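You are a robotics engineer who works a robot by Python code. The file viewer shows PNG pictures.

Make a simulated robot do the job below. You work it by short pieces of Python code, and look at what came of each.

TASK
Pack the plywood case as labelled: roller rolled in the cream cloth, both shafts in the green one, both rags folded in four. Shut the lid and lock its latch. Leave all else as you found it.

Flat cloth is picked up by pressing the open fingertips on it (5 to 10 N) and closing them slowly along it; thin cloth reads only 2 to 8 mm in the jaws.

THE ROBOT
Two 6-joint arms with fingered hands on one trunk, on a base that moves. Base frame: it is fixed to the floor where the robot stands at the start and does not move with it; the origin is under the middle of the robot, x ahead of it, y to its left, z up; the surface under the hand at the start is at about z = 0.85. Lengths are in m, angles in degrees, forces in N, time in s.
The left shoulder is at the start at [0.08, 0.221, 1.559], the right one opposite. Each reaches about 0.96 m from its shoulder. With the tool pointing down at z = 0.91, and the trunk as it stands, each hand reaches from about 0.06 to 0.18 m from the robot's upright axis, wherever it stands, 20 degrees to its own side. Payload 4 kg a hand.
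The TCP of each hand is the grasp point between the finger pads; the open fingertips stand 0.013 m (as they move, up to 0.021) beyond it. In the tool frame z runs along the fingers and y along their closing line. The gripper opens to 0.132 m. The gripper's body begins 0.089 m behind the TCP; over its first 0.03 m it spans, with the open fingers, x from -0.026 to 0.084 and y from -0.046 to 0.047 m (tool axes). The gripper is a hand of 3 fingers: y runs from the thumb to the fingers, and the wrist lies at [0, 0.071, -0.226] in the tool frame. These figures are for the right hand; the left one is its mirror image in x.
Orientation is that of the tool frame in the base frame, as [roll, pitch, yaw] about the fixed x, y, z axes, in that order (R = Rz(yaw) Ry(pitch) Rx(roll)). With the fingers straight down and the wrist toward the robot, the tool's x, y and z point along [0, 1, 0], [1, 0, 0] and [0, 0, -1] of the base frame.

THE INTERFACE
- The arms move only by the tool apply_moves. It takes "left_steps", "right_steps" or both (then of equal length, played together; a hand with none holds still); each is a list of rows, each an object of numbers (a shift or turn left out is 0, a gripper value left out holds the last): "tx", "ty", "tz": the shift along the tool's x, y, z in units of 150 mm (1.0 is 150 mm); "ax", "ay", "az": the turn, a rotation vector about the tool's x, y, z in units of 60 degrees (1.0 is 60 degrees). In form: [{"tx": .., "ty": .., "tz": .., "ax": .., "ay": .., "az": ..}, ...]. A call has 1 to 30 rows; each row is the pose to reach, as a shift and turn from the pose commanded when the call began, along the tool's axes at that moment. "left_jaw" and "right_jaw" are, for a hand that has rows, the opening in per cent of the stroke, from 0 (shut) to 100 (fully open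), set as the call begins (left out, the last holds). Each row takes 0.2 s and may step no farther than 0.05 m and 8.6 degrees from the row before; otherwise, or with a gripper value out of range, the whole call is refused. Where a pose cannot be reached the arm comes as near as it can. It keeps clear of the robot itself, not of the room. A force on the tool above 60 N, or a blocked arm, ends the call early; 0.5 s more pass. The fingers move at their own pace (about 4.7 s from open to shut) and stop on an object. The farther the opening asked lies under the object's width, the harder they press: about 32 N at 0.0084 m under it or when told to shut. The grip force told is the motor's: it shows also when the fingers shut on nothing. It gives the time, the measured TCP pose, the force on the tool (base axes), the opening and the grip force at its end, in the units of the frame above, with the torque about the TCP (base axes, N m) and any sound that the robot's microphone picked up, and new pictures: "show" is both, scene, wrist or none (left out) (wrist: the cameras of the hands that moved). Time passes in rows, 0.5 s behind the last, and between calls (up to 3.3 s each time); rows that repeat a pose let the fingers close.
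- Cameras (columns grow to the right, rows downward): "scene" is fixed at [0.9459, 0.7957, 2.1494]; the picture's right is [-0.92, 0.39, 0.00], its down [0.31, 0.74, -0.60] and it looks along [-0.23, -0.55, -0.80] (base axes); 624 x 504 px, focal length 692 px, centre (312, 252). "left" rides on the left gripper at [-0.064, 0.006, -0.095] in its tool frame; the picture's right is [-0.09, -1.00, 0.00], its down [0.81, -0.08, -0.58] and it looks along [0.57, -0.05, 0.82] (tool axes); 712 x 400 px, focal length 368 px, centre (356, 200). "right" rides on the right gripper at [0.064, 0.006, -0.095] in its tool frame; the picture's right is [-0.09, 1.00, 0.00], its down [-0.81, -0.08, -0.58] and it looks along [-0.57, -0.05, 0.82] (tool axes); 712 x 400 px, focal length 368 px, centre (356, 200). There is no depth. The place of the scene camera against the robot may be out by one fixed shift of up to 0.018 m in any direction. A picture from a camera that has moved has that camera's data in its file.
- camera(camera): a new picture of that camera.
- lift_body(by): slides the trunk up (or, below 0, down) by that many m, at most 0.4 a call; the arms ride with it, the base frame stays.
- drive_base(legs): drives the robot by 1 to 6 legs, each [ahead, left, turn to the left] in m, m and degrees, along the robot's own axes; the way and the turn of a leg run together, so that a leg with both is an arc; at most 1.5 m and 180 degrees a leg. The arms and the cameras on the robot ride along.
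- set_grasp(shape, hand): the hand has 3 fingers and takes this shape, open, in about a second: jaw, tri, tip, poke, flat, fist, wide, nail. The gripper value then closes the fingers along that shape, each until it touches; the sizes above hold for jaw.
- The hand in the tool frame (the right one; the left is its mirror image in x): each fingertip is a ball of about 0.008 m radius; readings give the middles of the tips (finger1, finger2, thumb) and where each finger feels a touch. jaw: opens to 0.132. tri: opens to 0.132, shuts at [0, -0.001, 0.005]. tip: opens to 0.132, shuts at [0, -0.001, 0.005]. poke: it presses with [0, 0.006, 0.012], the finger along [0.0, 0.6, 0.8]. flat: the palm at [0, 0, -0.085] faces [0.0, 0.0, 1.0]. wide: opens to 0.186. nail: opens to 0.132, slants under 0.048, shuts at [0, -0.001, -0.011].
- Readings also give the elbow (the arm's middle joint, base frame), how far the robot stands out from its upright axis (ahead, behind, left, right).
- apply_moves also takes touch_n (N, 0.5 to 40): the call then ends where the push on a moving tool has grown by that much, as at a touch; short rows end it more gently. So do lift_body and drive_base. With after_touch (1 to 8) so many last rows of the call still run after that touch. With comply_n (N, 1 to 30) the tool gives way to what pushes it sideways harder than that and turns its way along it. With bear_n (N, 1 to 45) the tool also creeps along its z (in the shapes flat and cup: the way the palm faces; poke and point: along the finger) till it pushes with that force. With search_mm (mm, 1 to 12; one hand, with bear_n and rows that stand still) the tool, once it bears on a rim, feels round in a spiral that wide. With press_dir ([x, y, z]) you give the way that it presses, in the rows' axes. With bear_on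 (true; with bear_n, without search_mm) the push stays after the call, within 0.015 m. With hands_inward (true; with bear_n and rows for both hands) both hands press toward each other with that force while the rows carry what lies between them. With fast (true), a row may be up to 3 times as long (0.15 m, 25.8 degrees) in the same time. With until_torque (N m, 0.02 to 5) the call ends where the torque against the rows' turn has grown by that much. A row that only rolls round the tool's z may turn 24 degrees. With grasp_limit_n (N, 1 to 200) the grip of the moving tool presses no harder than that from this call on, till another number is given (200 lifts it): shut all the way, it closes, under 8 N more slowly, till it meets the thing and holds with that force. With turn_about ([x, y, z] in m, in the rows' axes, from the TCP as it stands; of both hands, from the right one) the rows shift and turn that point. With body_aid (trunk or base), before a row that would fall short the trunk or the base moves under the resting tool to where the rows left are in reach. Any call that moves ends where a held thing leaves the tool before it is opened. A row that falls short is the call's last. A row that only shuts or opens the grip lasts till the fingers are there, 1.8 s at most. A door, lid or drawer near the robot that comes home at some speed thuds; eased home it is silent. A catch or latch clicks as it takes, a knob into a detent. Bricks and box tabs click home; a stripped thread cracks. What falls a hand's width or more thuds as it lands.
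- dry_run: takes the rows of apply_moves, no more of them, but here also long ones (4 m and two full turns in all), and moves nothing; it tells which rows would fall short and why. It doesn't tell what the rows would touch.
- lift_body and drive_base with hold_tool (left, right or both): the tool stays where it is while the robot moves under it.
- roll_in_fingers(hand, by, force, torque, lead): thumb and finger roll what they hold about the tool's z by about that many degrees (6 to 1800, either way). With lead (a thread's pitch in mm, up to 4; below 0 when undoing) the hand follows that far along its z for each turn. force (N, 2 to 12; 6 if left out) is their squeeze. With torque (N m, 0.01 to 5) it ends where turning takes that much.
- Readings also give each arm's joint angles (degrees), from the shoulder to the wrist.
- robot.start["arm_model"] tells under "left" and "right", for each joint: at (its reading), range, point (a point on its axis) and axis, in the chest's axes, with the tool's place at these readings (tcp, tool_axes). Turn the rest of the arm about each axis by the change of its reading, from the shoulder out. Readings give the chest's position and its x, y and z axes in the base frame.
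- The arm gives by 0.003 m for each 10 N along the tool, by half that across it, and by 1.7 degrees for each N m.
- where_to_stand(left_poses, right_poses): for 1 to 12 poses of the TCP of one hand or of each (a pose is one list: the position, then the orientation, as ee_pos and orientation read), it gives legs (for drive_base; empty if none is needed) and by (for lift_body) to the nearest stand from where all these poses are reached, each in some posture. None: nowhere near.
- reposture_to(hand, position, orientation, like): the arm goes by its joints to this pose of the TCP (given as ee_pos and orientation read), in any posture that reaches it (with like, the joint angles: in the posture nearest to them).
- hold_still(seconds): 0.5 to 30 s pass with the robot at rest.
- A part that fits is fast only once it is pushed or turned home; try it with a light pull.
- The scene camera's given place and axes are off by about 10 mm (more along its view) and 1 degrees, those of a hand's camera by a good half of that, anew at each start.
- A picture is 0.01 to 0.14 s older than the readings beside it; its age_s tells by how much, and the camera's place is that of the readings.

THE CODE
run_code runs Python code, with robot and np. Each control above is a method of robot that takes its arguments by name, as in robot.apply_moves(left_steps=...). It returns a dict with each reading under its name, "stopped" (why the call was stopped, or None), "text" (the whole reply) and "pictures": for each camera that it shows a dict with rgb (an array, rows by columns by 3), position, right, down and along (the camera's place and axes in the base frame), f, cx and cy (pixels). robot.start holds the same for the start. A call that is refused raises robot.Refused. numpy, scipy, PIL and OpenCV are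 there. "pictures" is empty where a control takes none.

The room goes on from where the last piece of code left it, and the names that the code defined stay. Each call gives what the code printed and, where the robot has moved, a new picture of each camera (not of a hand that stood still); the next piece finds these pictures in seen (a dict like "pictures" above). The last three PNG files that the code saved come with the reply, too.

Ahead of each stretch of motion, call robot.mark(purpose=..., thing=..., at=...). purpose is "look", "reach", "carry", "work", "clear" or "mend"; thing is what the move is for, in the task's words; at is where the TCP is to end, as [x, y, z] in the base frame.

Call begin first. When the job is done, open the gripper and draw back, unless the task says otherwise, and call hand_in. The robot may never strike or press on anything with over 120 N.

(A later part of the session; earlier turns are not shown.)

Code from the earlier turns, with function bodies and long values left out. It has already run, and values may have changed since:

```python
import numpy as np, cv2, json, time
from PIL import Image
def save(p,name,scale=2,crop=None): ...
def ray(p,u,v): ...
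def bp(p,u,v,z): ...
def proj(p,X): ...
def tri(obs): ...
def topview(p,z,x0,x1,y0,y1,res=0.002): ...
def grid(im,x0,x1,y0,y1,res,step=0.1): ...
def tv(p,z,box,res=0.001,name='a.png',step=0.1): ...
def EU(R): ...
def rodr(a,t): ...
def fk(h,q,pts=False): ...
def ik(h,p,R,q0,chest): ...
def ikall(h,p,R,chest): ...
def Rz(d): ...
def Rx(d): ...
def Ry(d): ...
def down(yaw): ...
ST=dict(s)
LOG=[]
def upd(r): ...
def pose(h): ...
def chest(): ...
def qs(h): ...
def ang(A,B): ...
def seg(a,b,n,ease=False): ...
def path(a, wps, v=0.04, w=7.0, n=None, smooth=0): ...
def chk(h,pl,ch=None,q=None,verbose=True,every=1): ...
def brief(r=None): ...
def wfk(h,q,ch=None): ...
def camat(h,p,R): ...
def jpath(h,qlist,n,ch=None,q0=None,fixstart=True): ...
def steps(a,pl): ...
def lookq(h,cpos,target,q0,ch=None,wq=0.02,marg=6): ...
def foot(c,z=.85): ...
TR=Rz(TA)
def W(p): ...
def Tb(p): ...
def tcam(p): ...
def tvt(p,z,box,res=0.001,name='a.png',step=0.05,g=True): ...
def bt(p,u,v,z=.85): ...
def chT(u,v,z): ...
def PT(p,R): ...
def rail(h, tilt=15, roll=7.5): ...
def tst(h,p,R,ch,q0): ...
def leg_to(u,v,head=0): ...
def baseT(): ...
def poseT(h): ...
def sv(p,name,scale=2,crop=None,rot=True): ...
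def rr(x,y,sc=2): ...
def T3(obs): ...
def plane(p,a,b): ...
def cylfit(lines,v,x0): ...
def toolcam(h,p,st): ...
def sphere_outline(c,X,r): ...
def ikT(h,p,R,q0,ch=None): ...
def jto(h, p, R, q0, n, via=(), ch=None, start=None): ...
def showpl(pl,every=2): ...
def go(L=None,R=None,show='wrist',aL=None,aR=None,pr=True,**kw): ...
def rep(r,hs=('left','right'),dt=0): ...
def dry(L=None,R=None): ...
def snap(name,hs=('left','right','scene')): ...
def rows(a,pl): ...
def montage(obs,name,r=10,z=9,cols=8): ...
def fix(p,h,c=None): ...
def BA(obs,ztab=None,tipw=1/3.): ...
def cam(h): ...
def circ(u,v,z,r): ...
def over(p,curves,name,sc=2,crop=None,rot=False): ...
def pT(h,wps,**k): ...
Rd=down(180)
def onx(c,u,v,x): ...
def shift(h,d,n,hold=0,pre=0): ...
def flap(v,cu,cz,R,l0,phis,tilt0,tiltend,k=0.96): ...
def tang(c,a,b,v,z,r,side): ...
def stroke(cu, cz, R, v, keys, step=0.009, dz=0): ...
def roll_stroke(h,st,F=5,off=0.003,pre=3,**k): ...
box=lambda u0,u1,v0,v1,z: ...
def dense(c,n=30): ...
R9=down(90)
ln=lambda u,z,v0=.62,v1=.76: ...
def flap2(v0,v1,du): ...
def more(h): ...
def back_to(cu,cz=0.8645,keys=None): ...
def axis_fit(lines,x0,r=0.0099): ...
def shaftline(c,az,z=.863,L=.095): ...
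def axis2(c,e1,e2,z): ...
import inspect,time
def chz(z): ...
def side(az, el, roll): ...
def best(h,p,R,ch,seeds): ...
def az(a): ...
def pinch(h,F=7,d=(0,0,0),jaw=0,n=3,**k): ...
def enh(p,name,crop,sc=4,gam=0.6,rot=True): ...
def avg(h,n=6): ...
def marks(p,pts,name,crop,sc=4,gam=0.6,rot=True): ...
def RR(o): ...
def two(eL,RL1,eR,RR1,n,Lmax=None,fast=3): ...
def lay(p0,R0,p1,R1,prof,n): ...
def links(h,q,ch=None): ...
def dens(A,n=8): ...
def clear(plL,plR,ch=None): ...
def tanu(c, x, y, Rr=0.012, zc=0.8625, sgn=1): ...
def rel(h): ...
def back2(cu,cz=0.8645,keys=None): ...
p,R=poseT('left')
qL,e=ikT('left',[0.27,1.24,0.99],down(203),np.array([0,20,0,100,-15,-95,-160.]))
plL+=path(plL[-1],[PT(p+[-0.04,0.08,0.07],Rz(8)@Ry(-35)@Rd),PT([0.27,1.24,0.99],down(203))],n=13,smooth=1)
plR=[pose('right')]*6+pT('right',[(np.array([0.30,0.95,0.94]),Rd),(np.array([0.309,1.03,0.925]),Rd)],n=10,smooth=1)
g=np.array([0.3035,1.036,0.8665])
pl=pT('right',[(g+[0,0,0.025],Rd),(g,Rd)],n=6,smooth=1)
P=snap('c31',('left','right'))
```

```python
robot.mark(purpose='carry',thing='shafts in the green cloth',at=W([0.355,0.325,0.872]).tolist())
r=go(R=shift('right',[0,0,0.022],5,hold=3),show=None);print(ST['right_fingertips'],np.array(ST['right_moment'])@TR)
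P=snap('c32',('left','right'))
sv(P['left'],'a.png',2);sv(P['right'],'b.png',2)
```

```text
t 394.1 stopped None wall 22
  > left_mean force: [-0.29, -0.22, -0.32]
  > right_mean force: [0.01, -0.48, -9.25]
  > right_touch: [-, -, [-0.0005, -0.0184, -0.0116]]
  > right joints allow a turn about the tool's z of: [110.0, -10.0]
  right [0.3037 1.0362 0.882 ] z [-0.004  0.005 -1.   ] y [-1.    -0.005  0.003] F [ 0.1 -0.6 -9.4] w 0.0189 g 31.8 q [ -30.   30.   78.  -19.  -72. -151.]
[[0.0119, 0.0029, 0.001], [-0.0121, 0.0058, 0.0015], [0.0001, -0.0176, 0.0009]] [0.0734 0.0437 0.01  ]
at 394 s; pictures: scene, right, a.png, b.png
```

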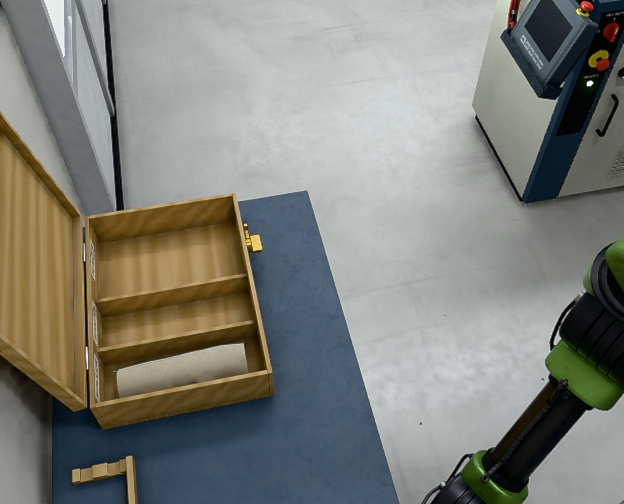

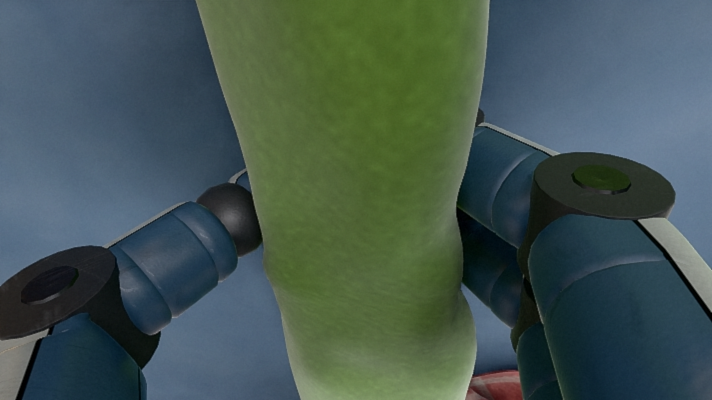

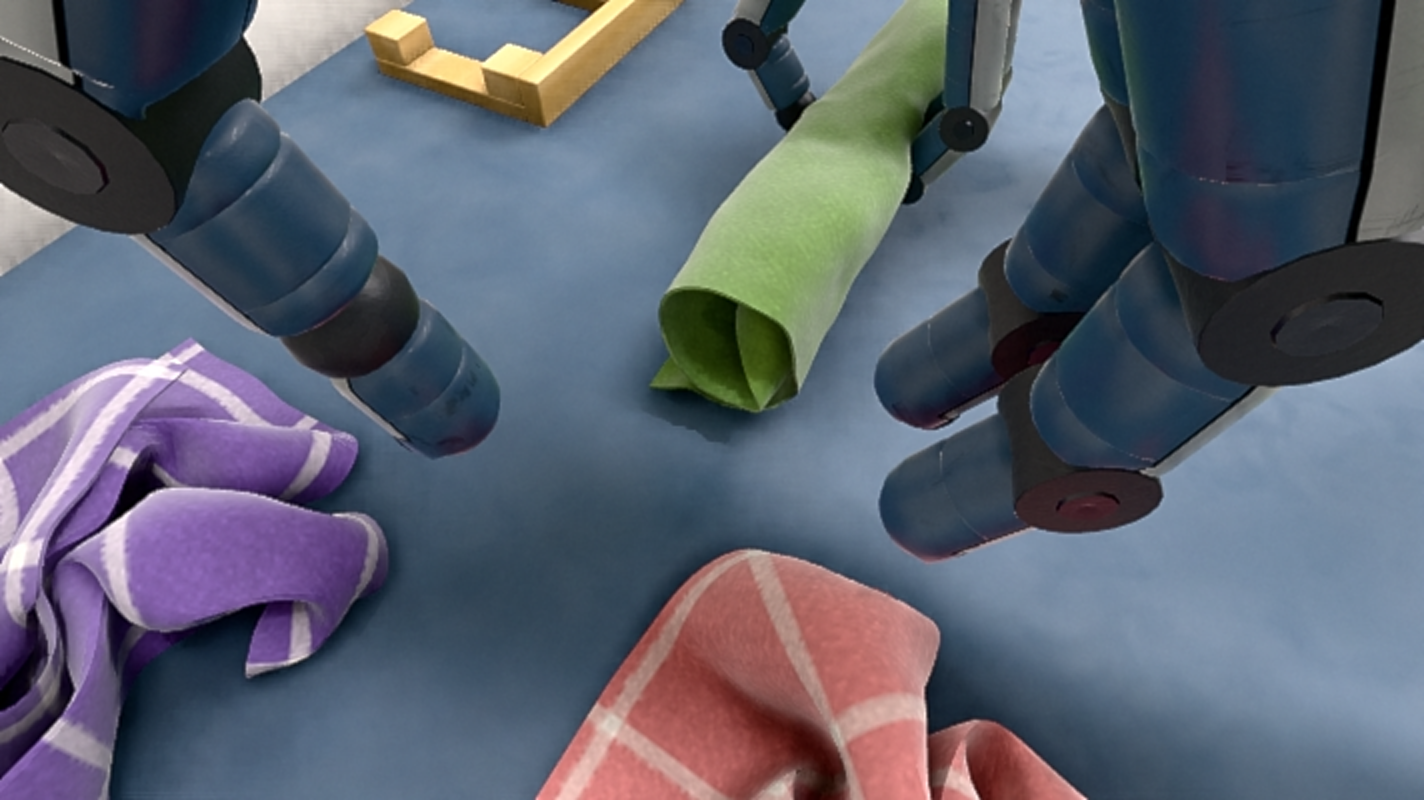

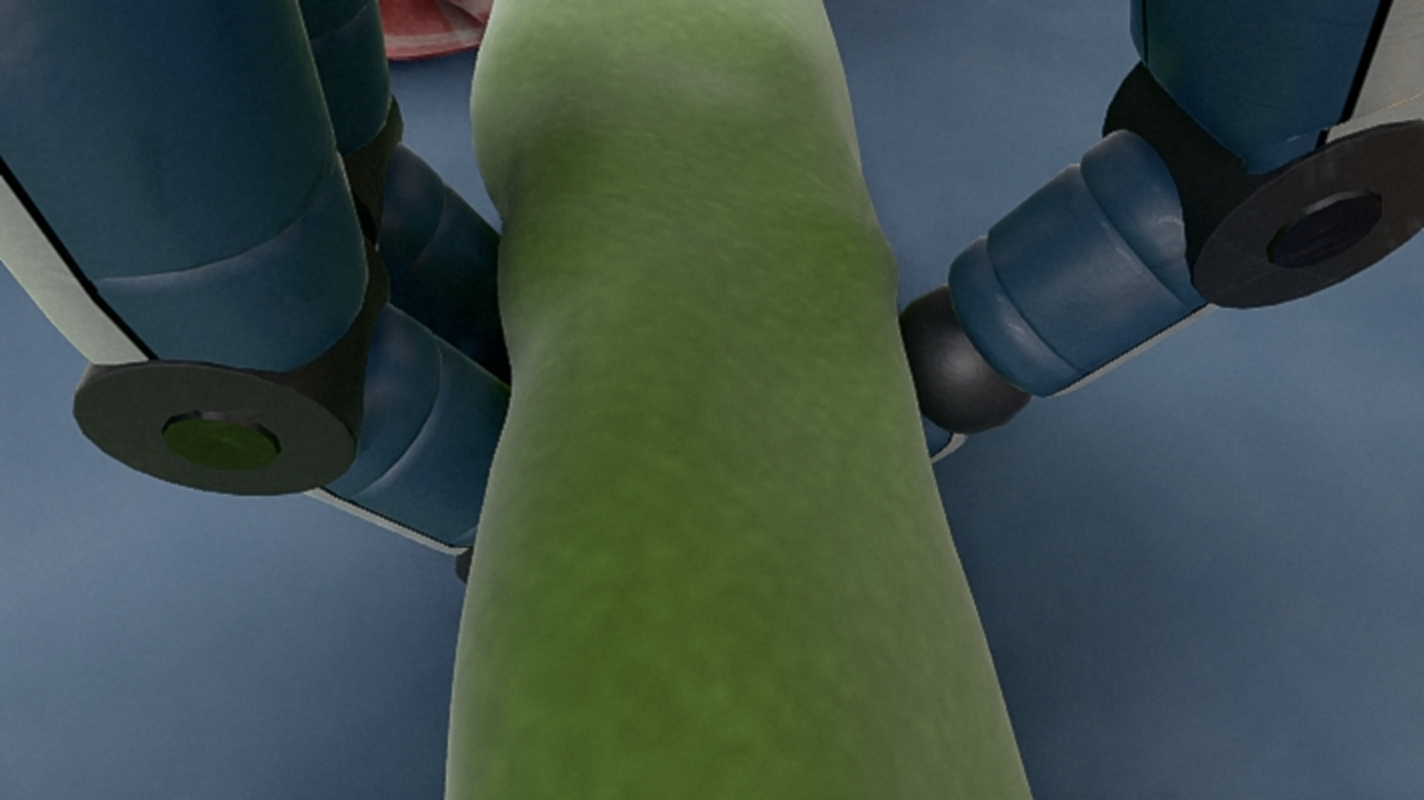

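```python
for l in LOG[-6:]: print(l['t'],np.round(np.array(l['right_moment'])@TR,3),np.round(np.array(l['right_ft_force'])@TR,1))
L4=avg('left',4);R4=avg('right',2)
print('left end',[ (z,bt(L4,*rr(700,288),z),bt(L4,*rr(760,411),z)) for z in(0.87,0.885,0.90,0.915)])
enh(L4,'a.png',(280,0,540,240),4,0.8)
print(np.abs(R4['rgb'].astype(int)-P['right']['rgb']).mean())
print(ST['stands out'],baseT())
```

```text
379.5 [ 0.021 -0.006  0.01 ] [-0.1 -0.1 -0.1]
383.6 [0.056 0.03  0.01 ] [ 0.1 -0.4  0.8]
385.9 [-0.068  0.039 -0.01 ] [0.1 0.4 0.4]
386.8 [0.042 0.048 0.02 ] [ 0.1 -0.4  1.8]
392.4 [ 0.021 -0.006 -0.01 ] [-1.5 -0.9  0.2]
394.1 [0.073 0.044 0.01 ] [ 0.1 -0.6 -9.4]
left end [(0.87, array([0.3363, 1.1212, 0.87  ]), array([0.2899, 1.1629, 0.87  ])), (0.885, array([0.329 , 1.1337, 0.885 ]), array([0.286 , 1.1724, 0.885 ])), (0.9, array([0.3218, 1.1462, 0.9   ]), array([0.282 , 1.1819, 0.9   ])), (0.915, array([0.3145, 1.1587, 0.915 ]), array([0.2781, 1.1915, 0.915 ]))]
5.4701158707865165
[0.7, 0.29, 0.34, 0.32] [-0.3371  0.985  -0.6   ]
at 394 s; pictures: a.png
```

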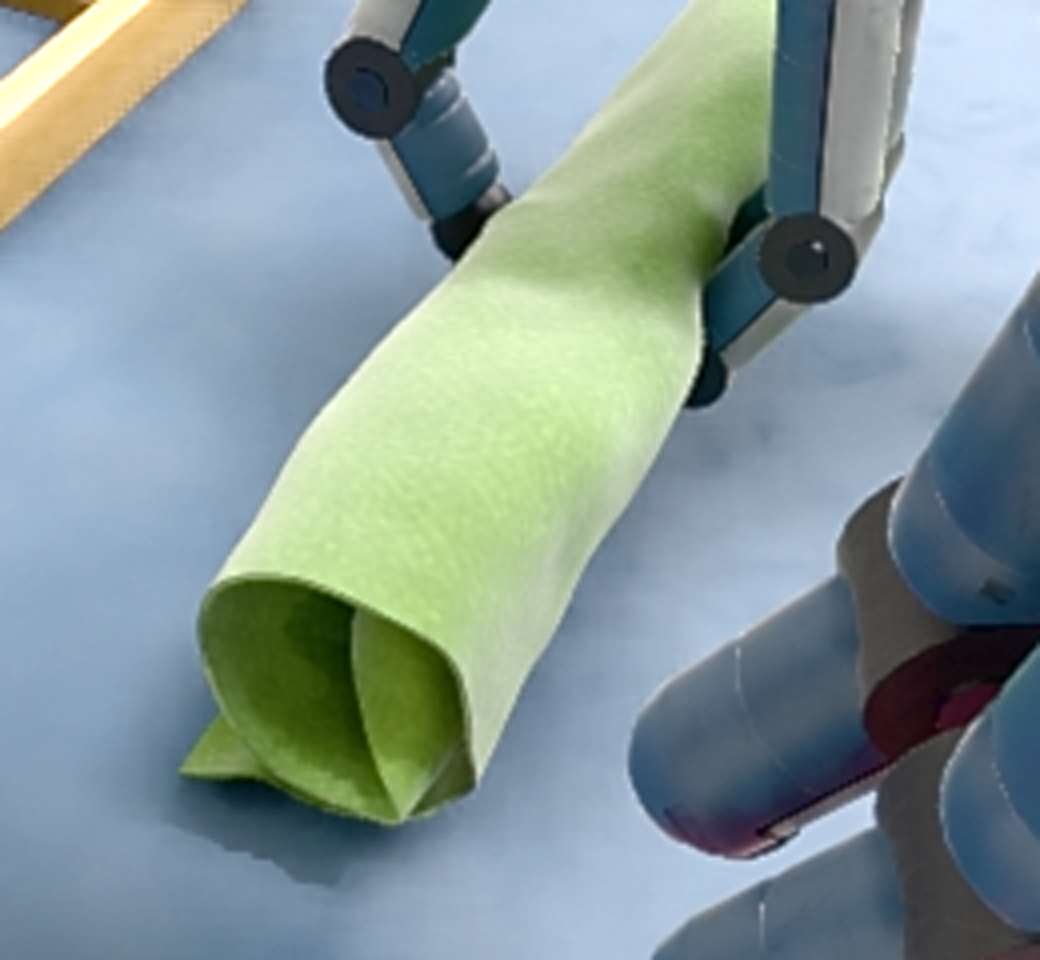

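```python
r=go(R=shift('right',[0,0.01,0.016],3),show=None,pr=False)
t0=time.time();r=upd(robot.drive_base(legs=[leg_to(-0.335,0.62)]));rep(r,dt=time.time()-t0);print(baseT(),ST['right_fingertips'])
P=snap('c33')
sv(P['left'],'a.png',2);save(P['scene'],'b.png',3,crop=(40,200,440,504))
```

```text
t 397.3 stopped None wall 31
  > right_touch: [-, -, [0.0005, -0.0179, -0.013]]
  left [0.2693 0.8738 0.9883] z [ 0.007  0.011 -1.   ] y [-0.92  -0.392 -0.01 ] F [-0.1 -0.1 -0.3] w 0.0595 g 0.1 q [   1.   22.  110.  -14.  -93. -164.]
  right [0.3036 0.6793 0.8983] z [-0.004  0.01  -1.   ] y [-1.    -0.009  0.003] F [ 0.3 -0.8 -9.2] w 0.0189 g 32.2 q [ -30.   31.   78.  -19.  -74. -151.]
[-0.339   0.6192 -0.2   ] [[0.011, 0.0023, 0.0006], [-0.0121, 0.0058, 0.0015], [0.0001, -0.0176, 0.0009]]
at 398 s; pictures: scene, right, left, a.png, b.png
```

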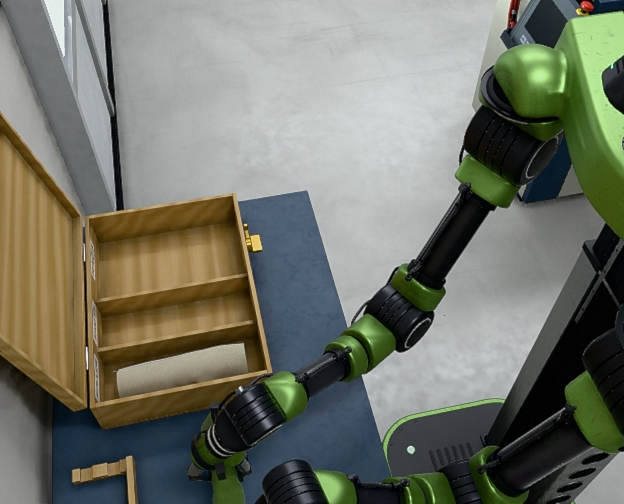

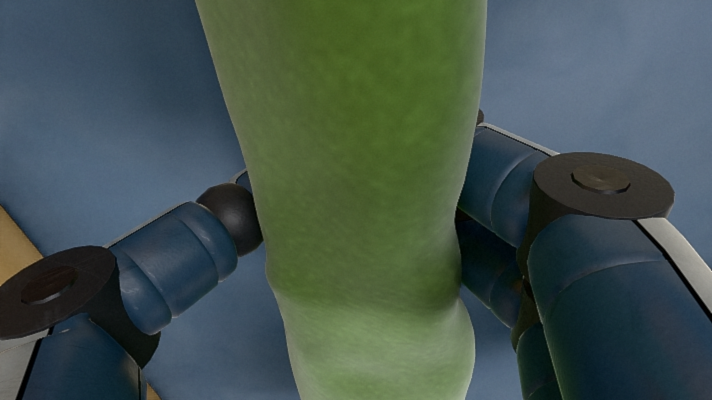

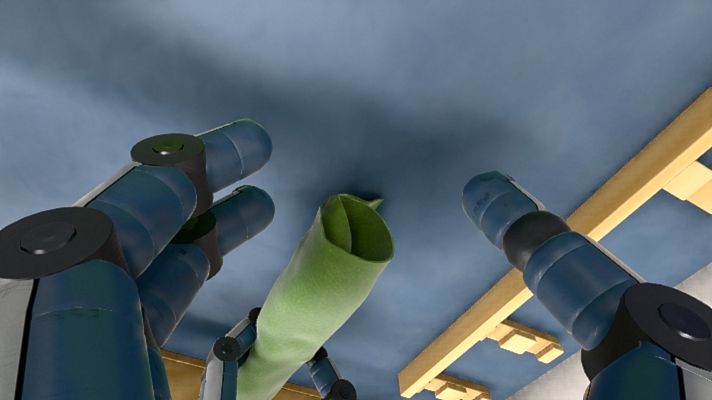

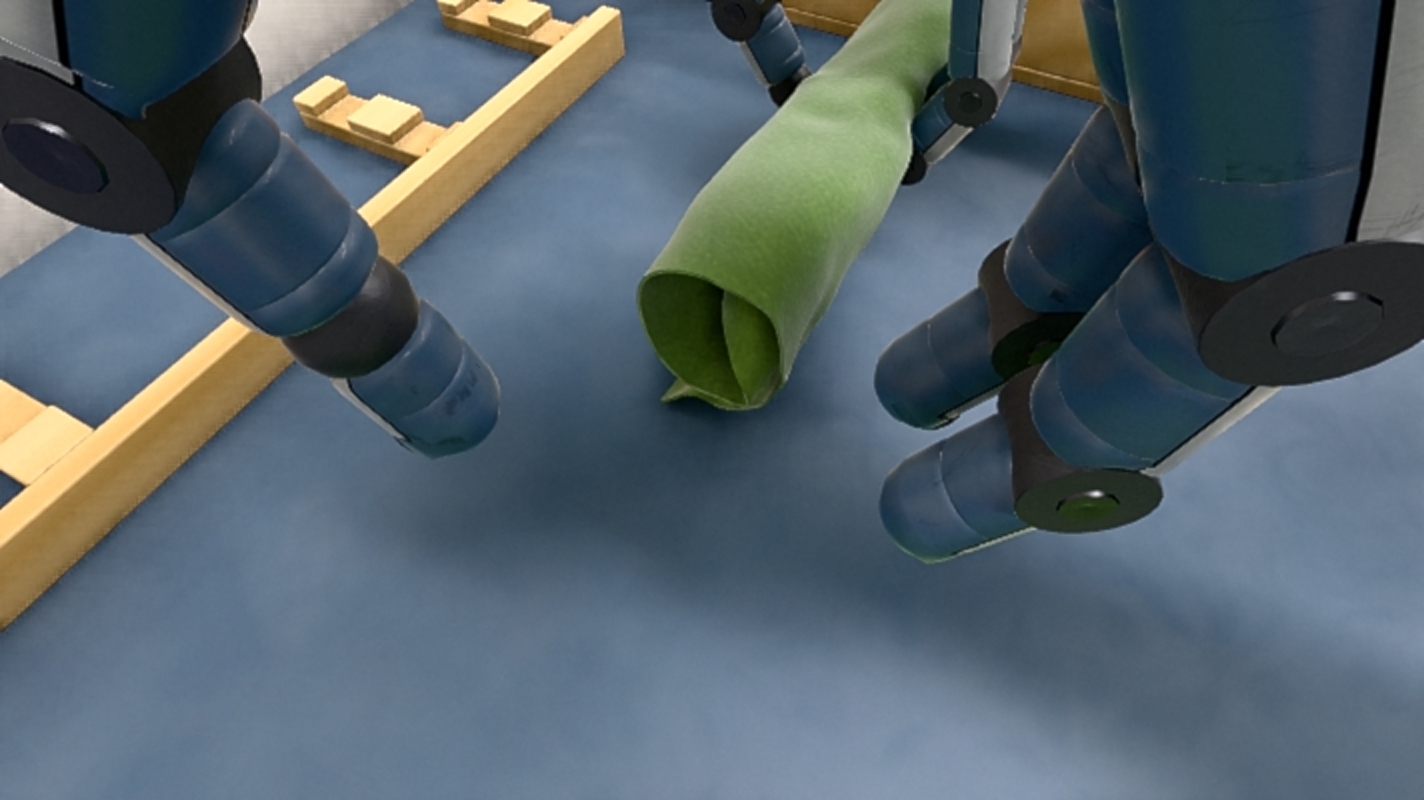

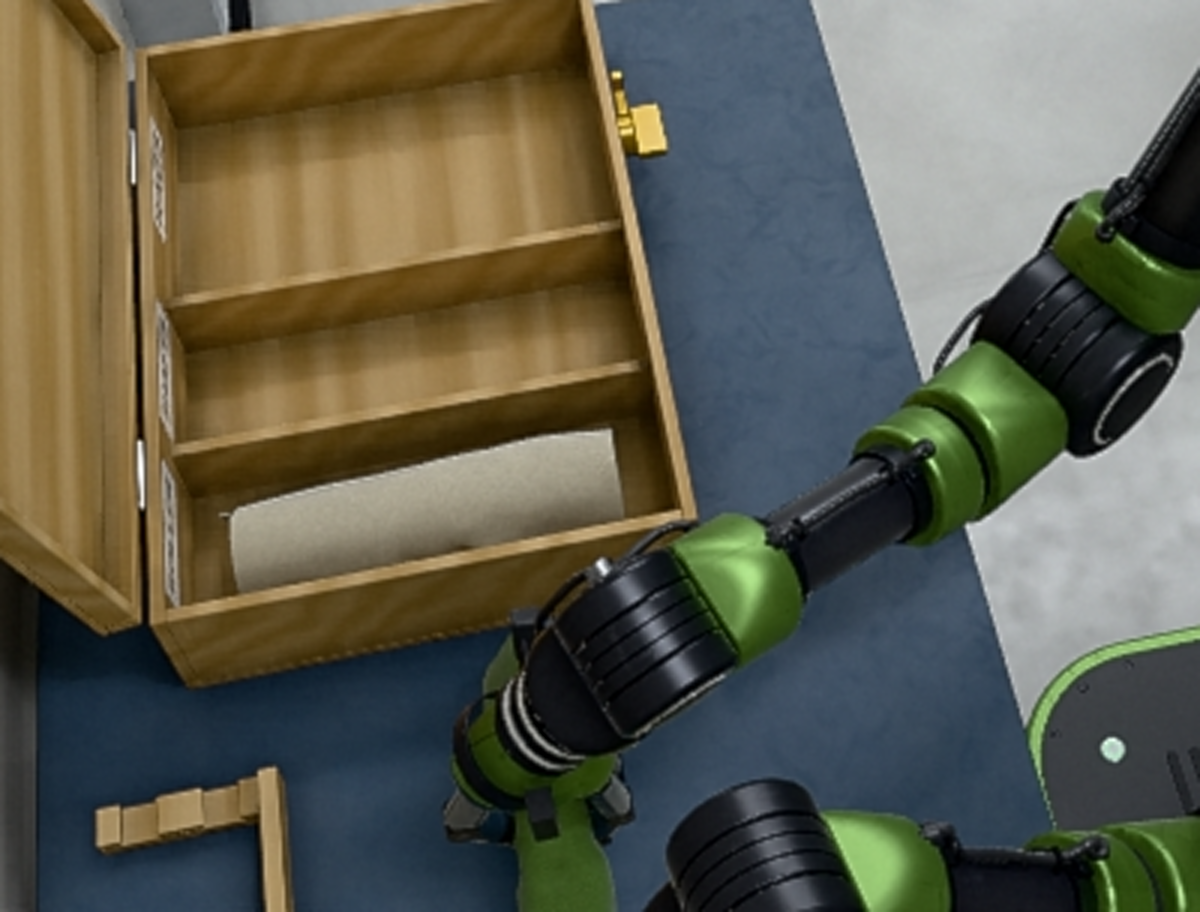

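```python
p,R=poseT('right')
wp=[(p+[0.003,-0.005,0.045],down(165)),(np.array([0.32,0.64,0.995]),down(138)),(np.array([0.34,0.52,1.003]),down(112)),(np.array([0.353,0.39,1.003]),down(93)),(np.array([0.355,0.325,0.995]),R9)]
pl=pT('right',wp,n=28,smooth=3)
chk('right',pl);print(steps(pose('right'),pl),clear(None,pl).min())
if dry(R=pl):
    r=go(R=pl,show=None);print(ST['right_fingertips'])
    P=snap('c34')
    save(P['right'],'a.png',2);save(P['scene'],'b.png',3,crop=(40,150,440,454))
```

```text
right n 28 bad [] qend [  -0.   44.   72.  -43. -109. -107.] min [ -31.   33.   72.  -44. -112. -148.] max [  -0.   44.   78.  -21.  -76. -106.]
(np.float64(0.021), np.float64(3.67)) 0.16
t 404.4 stopped None wall 100
  > right_touch: [-, -, [-0.0005, -0.0191, -0.0126]]
  > right joints allow a turn about the tool's z of: [10.0, -70.0]
  right [0.3546 0.3273 0.9957] z [ 0.    -0.007 -1.   ] y [-0.     1.    -0.007] F [-0.6 -1.4 -8.7] w 0.018 g 32.3 q [  -0.   43.   74.  -44. -110. -108.]
[[0.011, 0.0023, 0.0006], [-0.012, 0.0047, 0.0019], [-0.0009, -0.0178, 0.0013]]
at 404 s; pictures: scene, right, a.png, b.png
```

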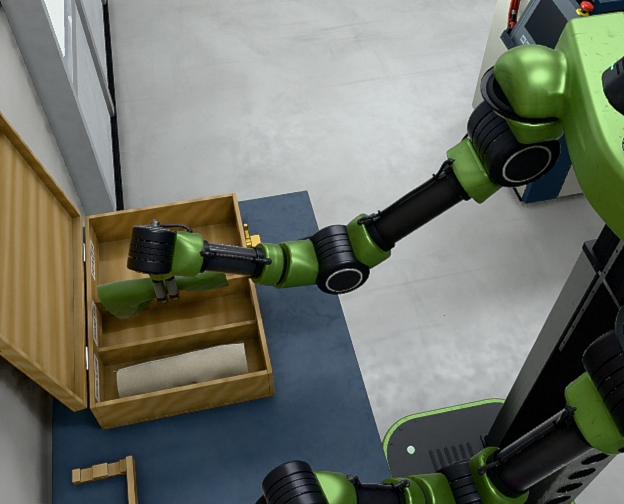

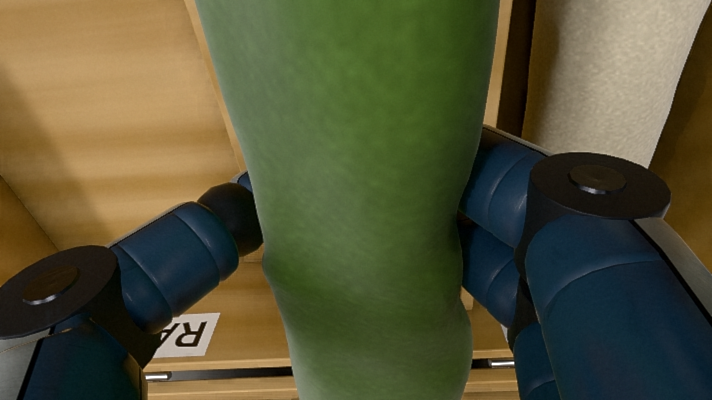

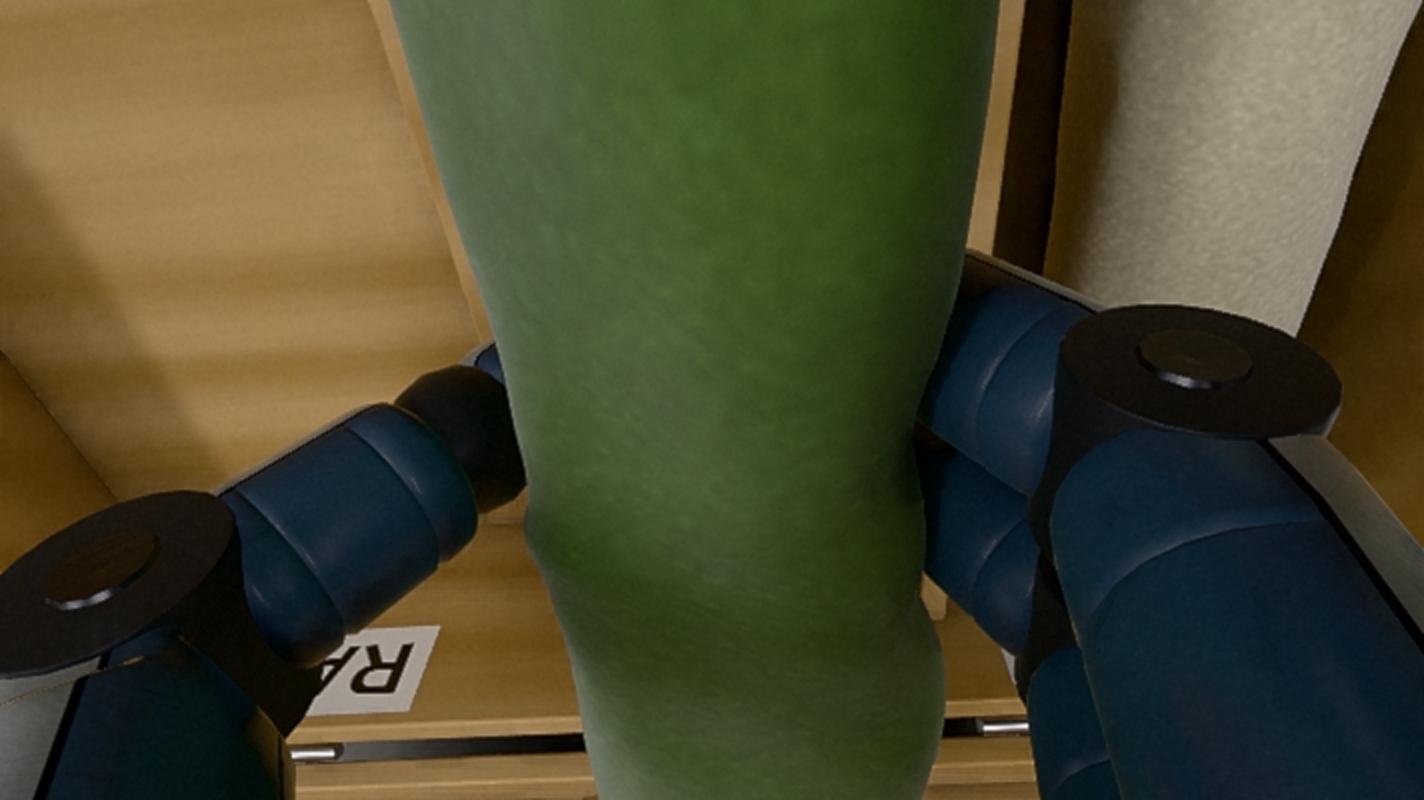

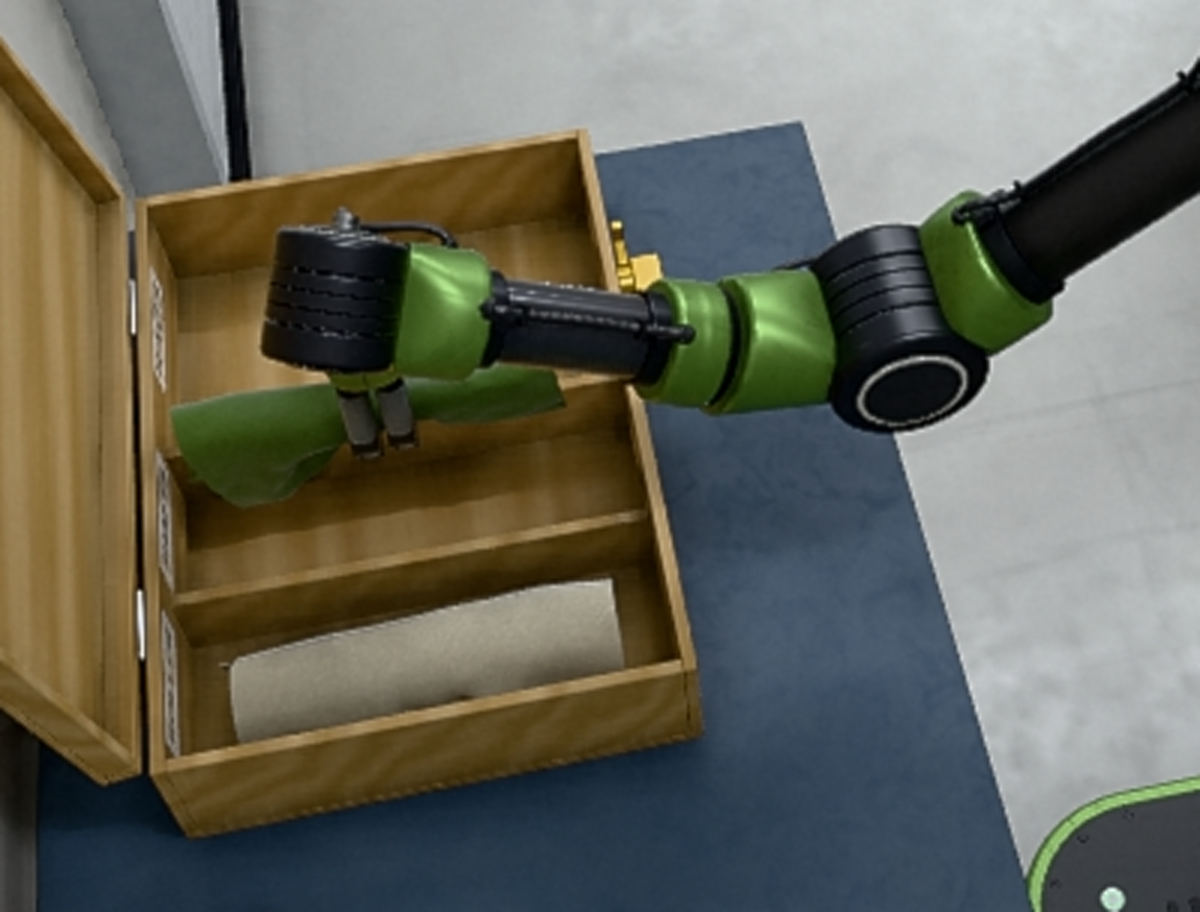

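```python
c=P['right']
print('left div',[bt(c,x/2,y/2,0.921) for x,y in[(1000,0),(1022,0),(993,250),(945,615),(923,610)]])
print('right div',[bt(c,x/2,y/2,0.921) for x,y in[(370,0),(390,0),(478,335),(493,335)]])
p,R=pose('right')
def intool(c,x,y,xt,h='right'):
    p,R=pose(h);o=R.T@(np.array(c['position'])-p);d=R.T@(np.array(c['along'])+np.array(c['right'])*(x/2-c['cx'])/c['f']+np.array(c['down'])*(y/2-c['cy'])/c['f'])
    return np.round(o+d*(xt-o[0])/d[0],4)
print('thumb knuckle',intool(c,102,570,0.011),intool(c,235,520,0.011),'finger knuckle',intool(c,1195,357,0.022),intool(c,1342,390,0.022),intool(c,1060,350,0.022))
c=P['scene'];print('ends',[bt(c,40+x/3,150+y/3,z) for x,y,z in[(172,410,1.02),(565,404,1.0),(245,505,0.96)]])
```

```text
left div [array([0.3273, 0.384 , 0.921 ]), array([0.3278, 0.3882, 0.921 ]), array([0.3796, 0.3889, 0.921 ]), array([0.5122, 0.3887, 0.921 ]), array([0.5089, 0.3811, 0.921 ])]
right div [array([0.3153, 0.2628, 0.921 ]), array([0.3157, 0.2667, 0.921 ]), array([0.3908, 0.2623, 0.921 ]), array([0.3911, 0.2661, 0.921 ])]
thumb knuckle [ 0.011  -0.0498 -0.045 ] [ 0.011  -0.0411 -0.0401] finger knuckle [ 0.022   0.0352 -0.0426] [ 0.022   0.0417 -0.0475] [ 0.022   0.027  -0.0404]
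ends [array([0.489 , 0.3036, 1.02  ]), array([0.2389, 0.3389, 1.    ]), array([0.4572, 0.3465, 0.96  ])]
at 404 s; pictures: none, as the robot has not moved
```

```python
wp=[(np.array([0.353,0.318,0.94]),R9),(np.array([0.353,0.318,0.915]),R9),(np.array([0.353,0.331,0.888]),R9),(np.array([0.353,0.3315,0.879]),R9)]
pl=pT('right',wp,n=13,smooth=1)
chk('right',pl)
if dry(R=pl):
    r=go(R=pl,show=None);print(ST['right_fingertips'])
    P=snap('c35')
    save(P['right'],'a.png',2);save(P['scene'],'b.png',3,crop=(40,150,440,454))
```

```text
right n 13 bad [] qend [ -1.  39.  61. -40. -98. -96.] min [  -1.   39.   61.  -43. -109. -107.] max [  1.  44.  71. -40. -98. -96.]
t 407.4 stopped None wall 41
  > right_touch: [-, [-0.012, 0.0486, -0.0397], [-0.0001, -0.0192, -0.0129]]
  > right joints allow a turn about the tool's z of: [40.0, -70.0]
  right [0.3528 0.3325 0.8789] z [-0.     0.003 -1.   ] y [-0.     1.     0.003] F [-0.2 -1.7 -7.9] w 0.018 g 32.0 q [ -1.  38.  63. -40. -99. -97.]
[[0.011, 0.0023, 0.0006], [-0.012, 0.0047, 0.0019], [-0.0009, -0.0178, 0.0013]]
at 407 s; pictures: scene, right, a.png, b.png
```

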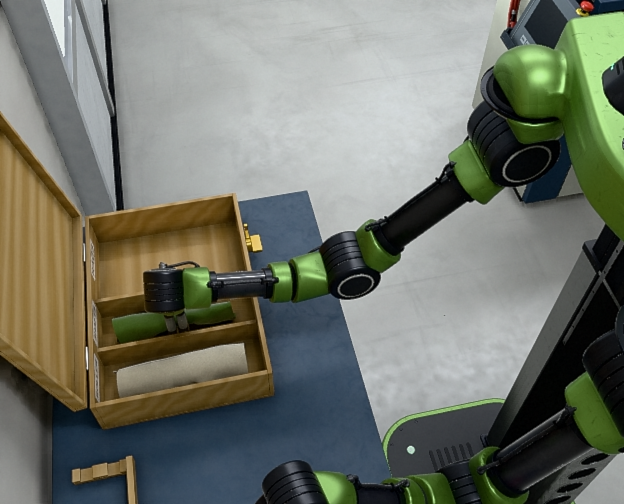

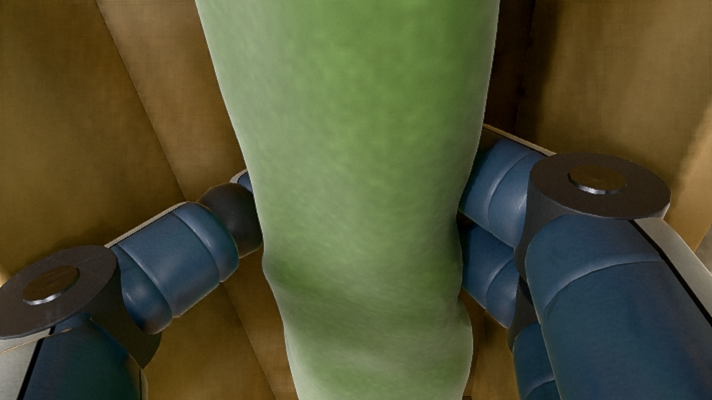

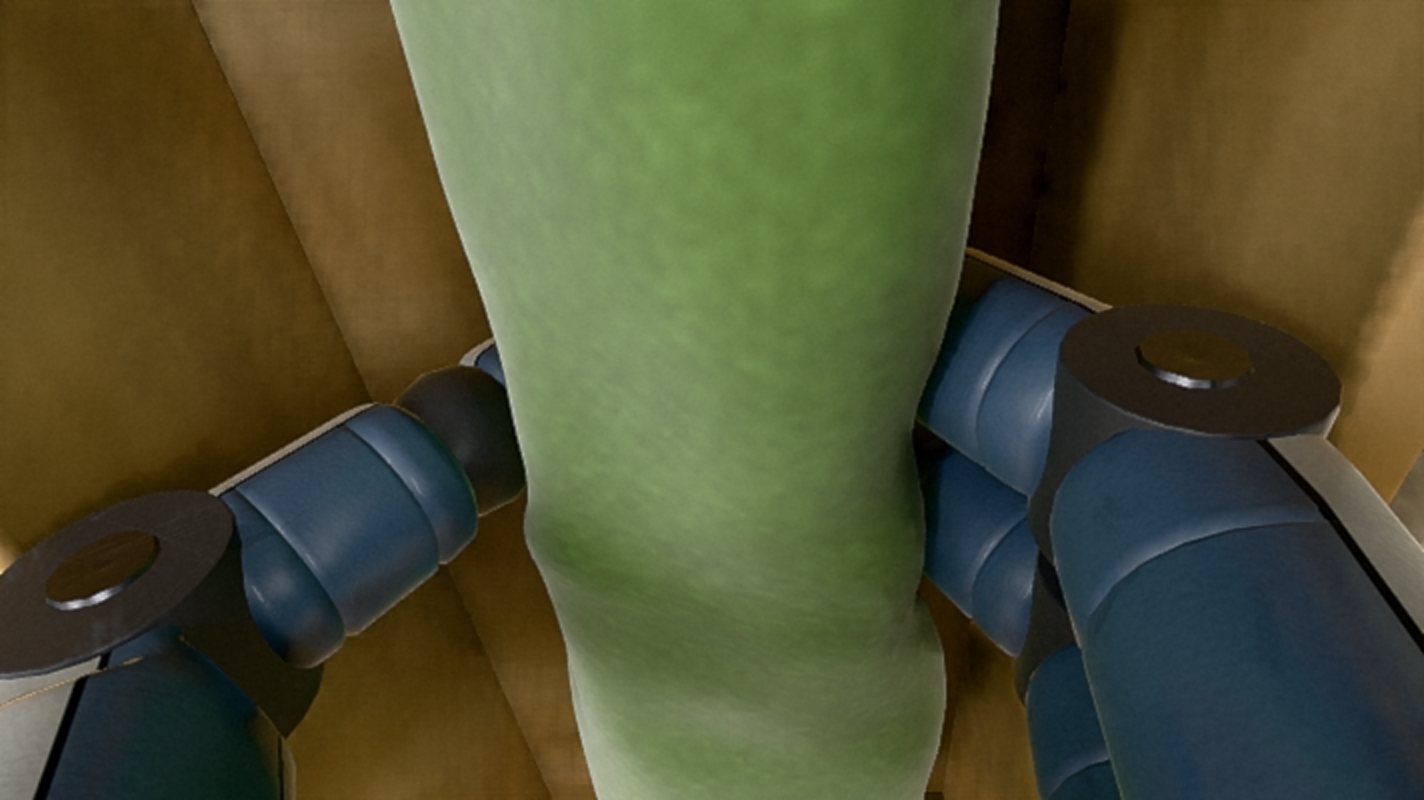

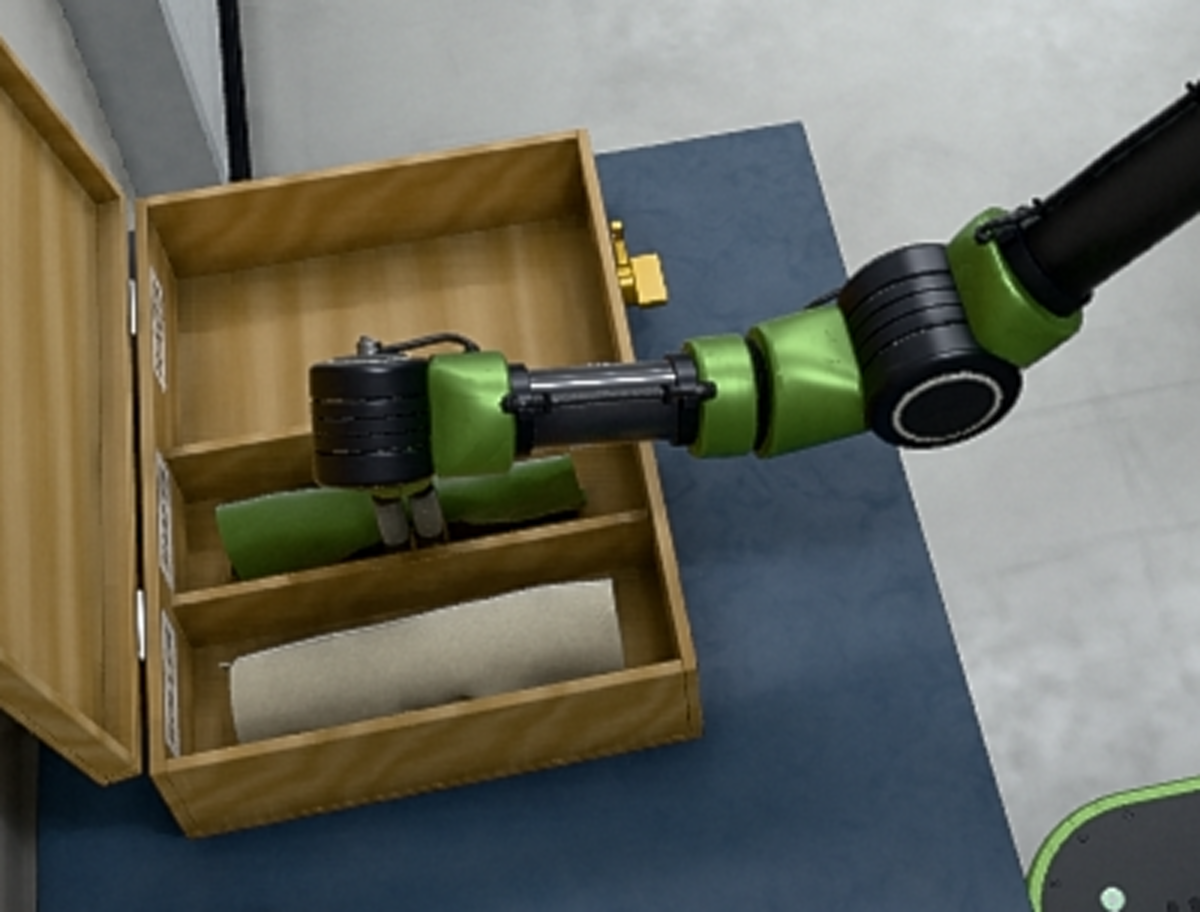

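```python
robot.mark(purpose='clear',thing='shafts in the green cloth',at=W([0.353,0.327,0.99]).tolist())
pl=pT('right',[(np.array([0.353,0.3285,0.882]),R9),(np.array([0.353,0.3265,0.887]),R9)],n=4);pl+=[pl[-1]]*3
r=go(R=pl,right_jaw=35,show=None);print(ST['right_fingertips'])
P=snap('c36')
save(P['right'],'a.png',2);save(P['scene'],'b.png',3,crop=(40,150,440,454))
```

```text
t 409.4 stopped None wall 26
  > left_mean force: [-0.51, -0.1, -0.02]
  > right_mean force: [-1.72, -1.54, -26.05]
  > right_touch: [[0.0111, 0.0546, -0.0422], [-0.0113, 0.0544, -0.0419], [0.0, -0.0554, -0.0398]]
  > right joints allow a turn about the tool's z of: [30.0, -70.0]
  right [0.3529 0.3249 0.8783] z [-0.002 -0.042 -0.999] y [-0.     0.999 -0.042] F [ -1.7  -2.4 -27.7] w 0.018 g 0.1 q [ -1.  38.  63. -43. -98. -97.]
[[0.0116, 0.0174, 0.0047], [-0.0121, 0.0179, 0.0049], [0.0004, -0.0134, 0.0027]]
at 410 s; pictures: scene, right, a.png, b.png
```

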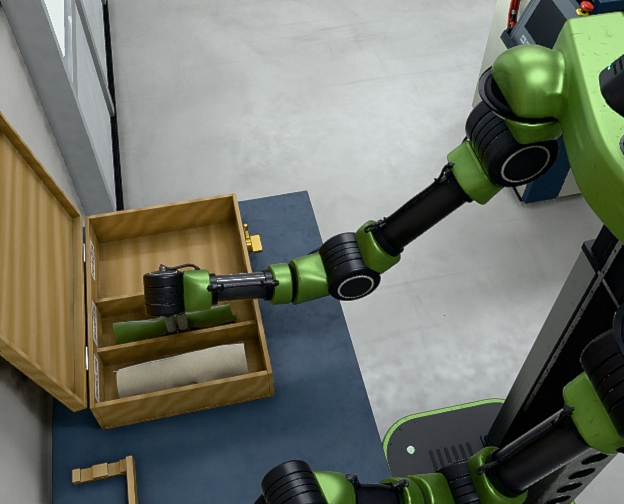

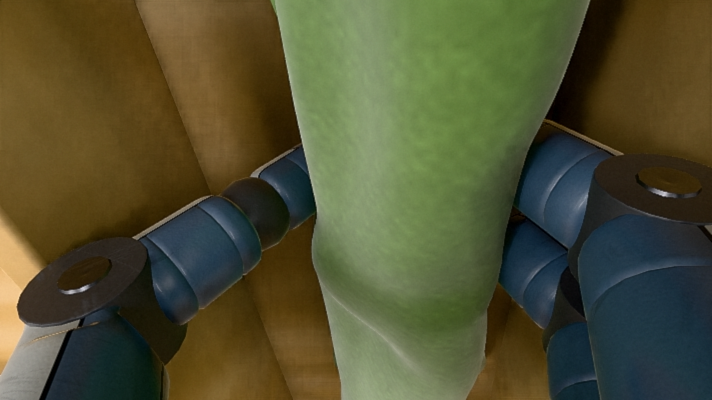

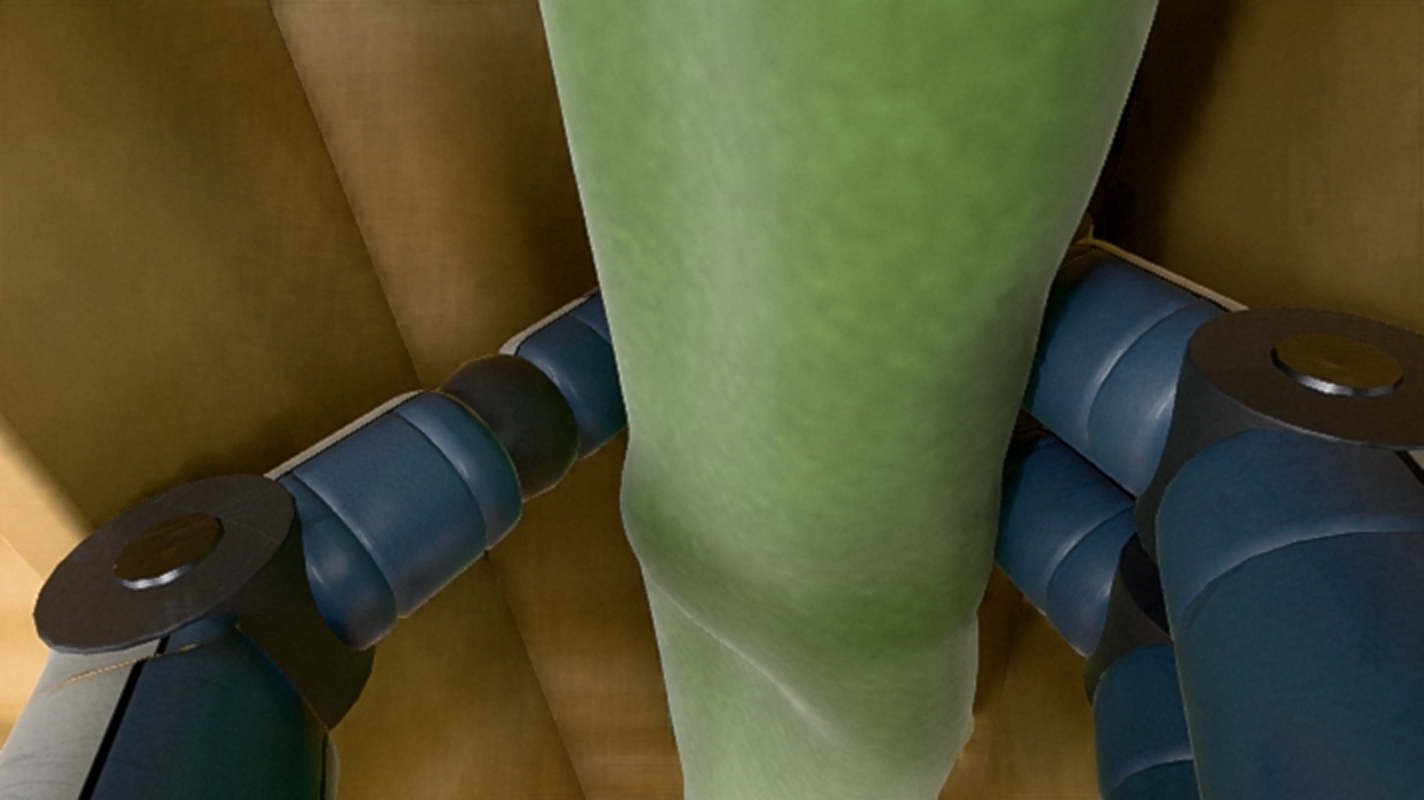

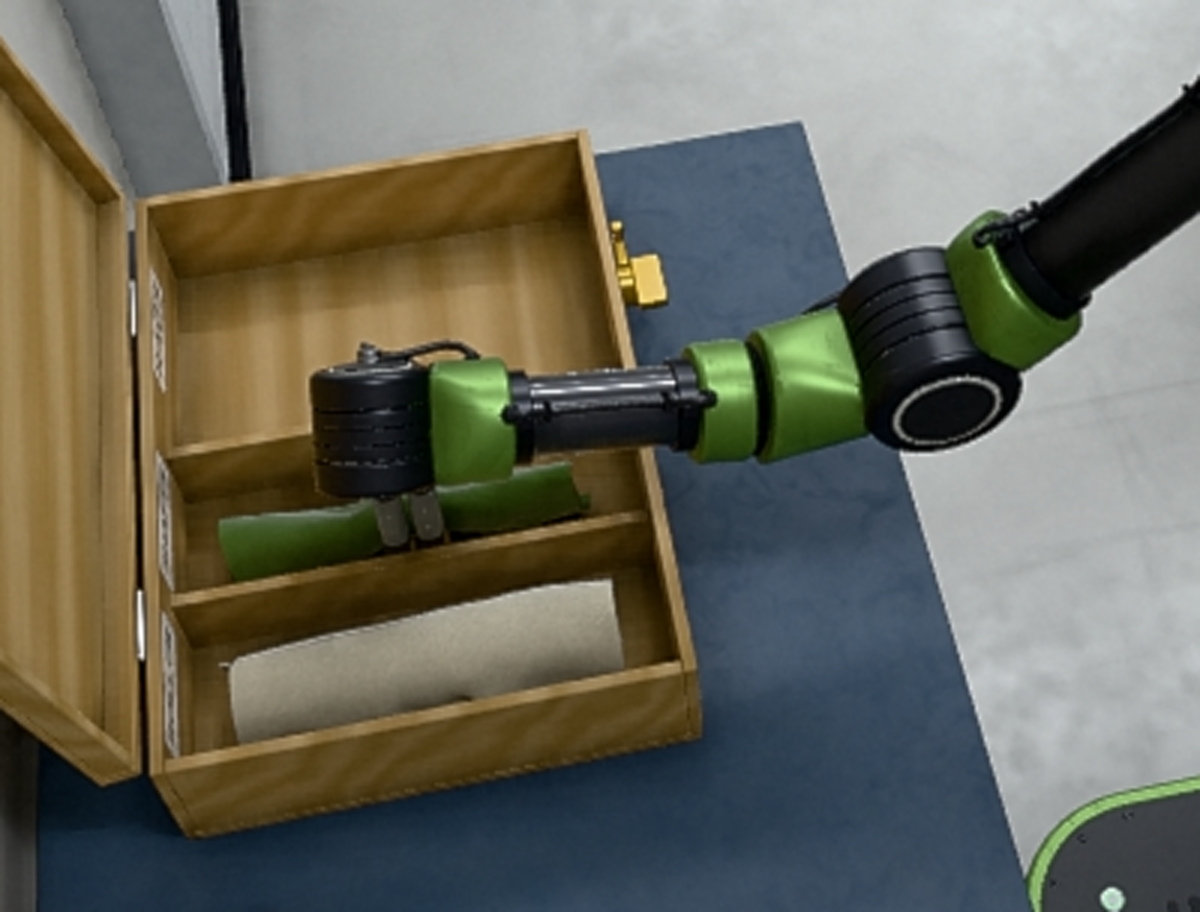

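```python
cmd=PT([0.353,0.3265,0.887],R9)
robot.mark(purpose='mend',thing='shafts in the green cloth',at=W([0.353,0.3265,0.89]).tolist())
pl=[PT([0.353,0.3265,0.883],R9)]+[PT([0.353,0.3265,0.882],R9)]
r=go(R=pl,aR=cmd,right_jaw=7,show=None);print(ST['right_fingertips'])
cmd=pl[-1]
pl=path(cmd,[PT([0.353,0.3268,0.8905],R9)],n=3)
r=go(R=pl,aR=cmd,show=None);print(ST['right_fingertips'])
P=snap('c37')
save(P['right'],'a.png',2);save(P['scene'],'b.png',3,crop=(40,150,440,454))
```

```text
t 410.6 stopped None wall 17
  > right_touch: [-, -, [-0.0021, -0.0031, -0.0087]]
  > right joints allow a turn about the tool's z of: [40.0, -70.0]
  right [0.3538 0.3267 0.8801] z [ 0.    -0.002 -1.   ] y [-0.     1.    -0.002] F [-0.5 -1.4 -7.5] w 0.013 g 21.8 q [ -0.  38.  63. -41. -98. -97.]
[[0.0115, 0.0098, 0.0032], [-0.0114, 0.014, 0.004], [-0.0001, -0.006, 0.0011]]
t 411.8 stopped None wall 14
  > right joints allow a turn about the tool's z of: [30.0, -70.0]
  right [0.353  0.3267 0.8887] z [ 0. -0. -1.] y [-0.  1. -0.] F [-0.5 -1.2 -7.6] w 0.009 g 3.6 q [ -0.  39.  64. -41. -99. -98.]
[[0.0117, 0.0111, 0.0039], [-0.012, 0.0149, 0.0045], [0.0004, -0.0093, 0.0028]]
at 412 s; pictures: scene, right, a.png, b.png
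```

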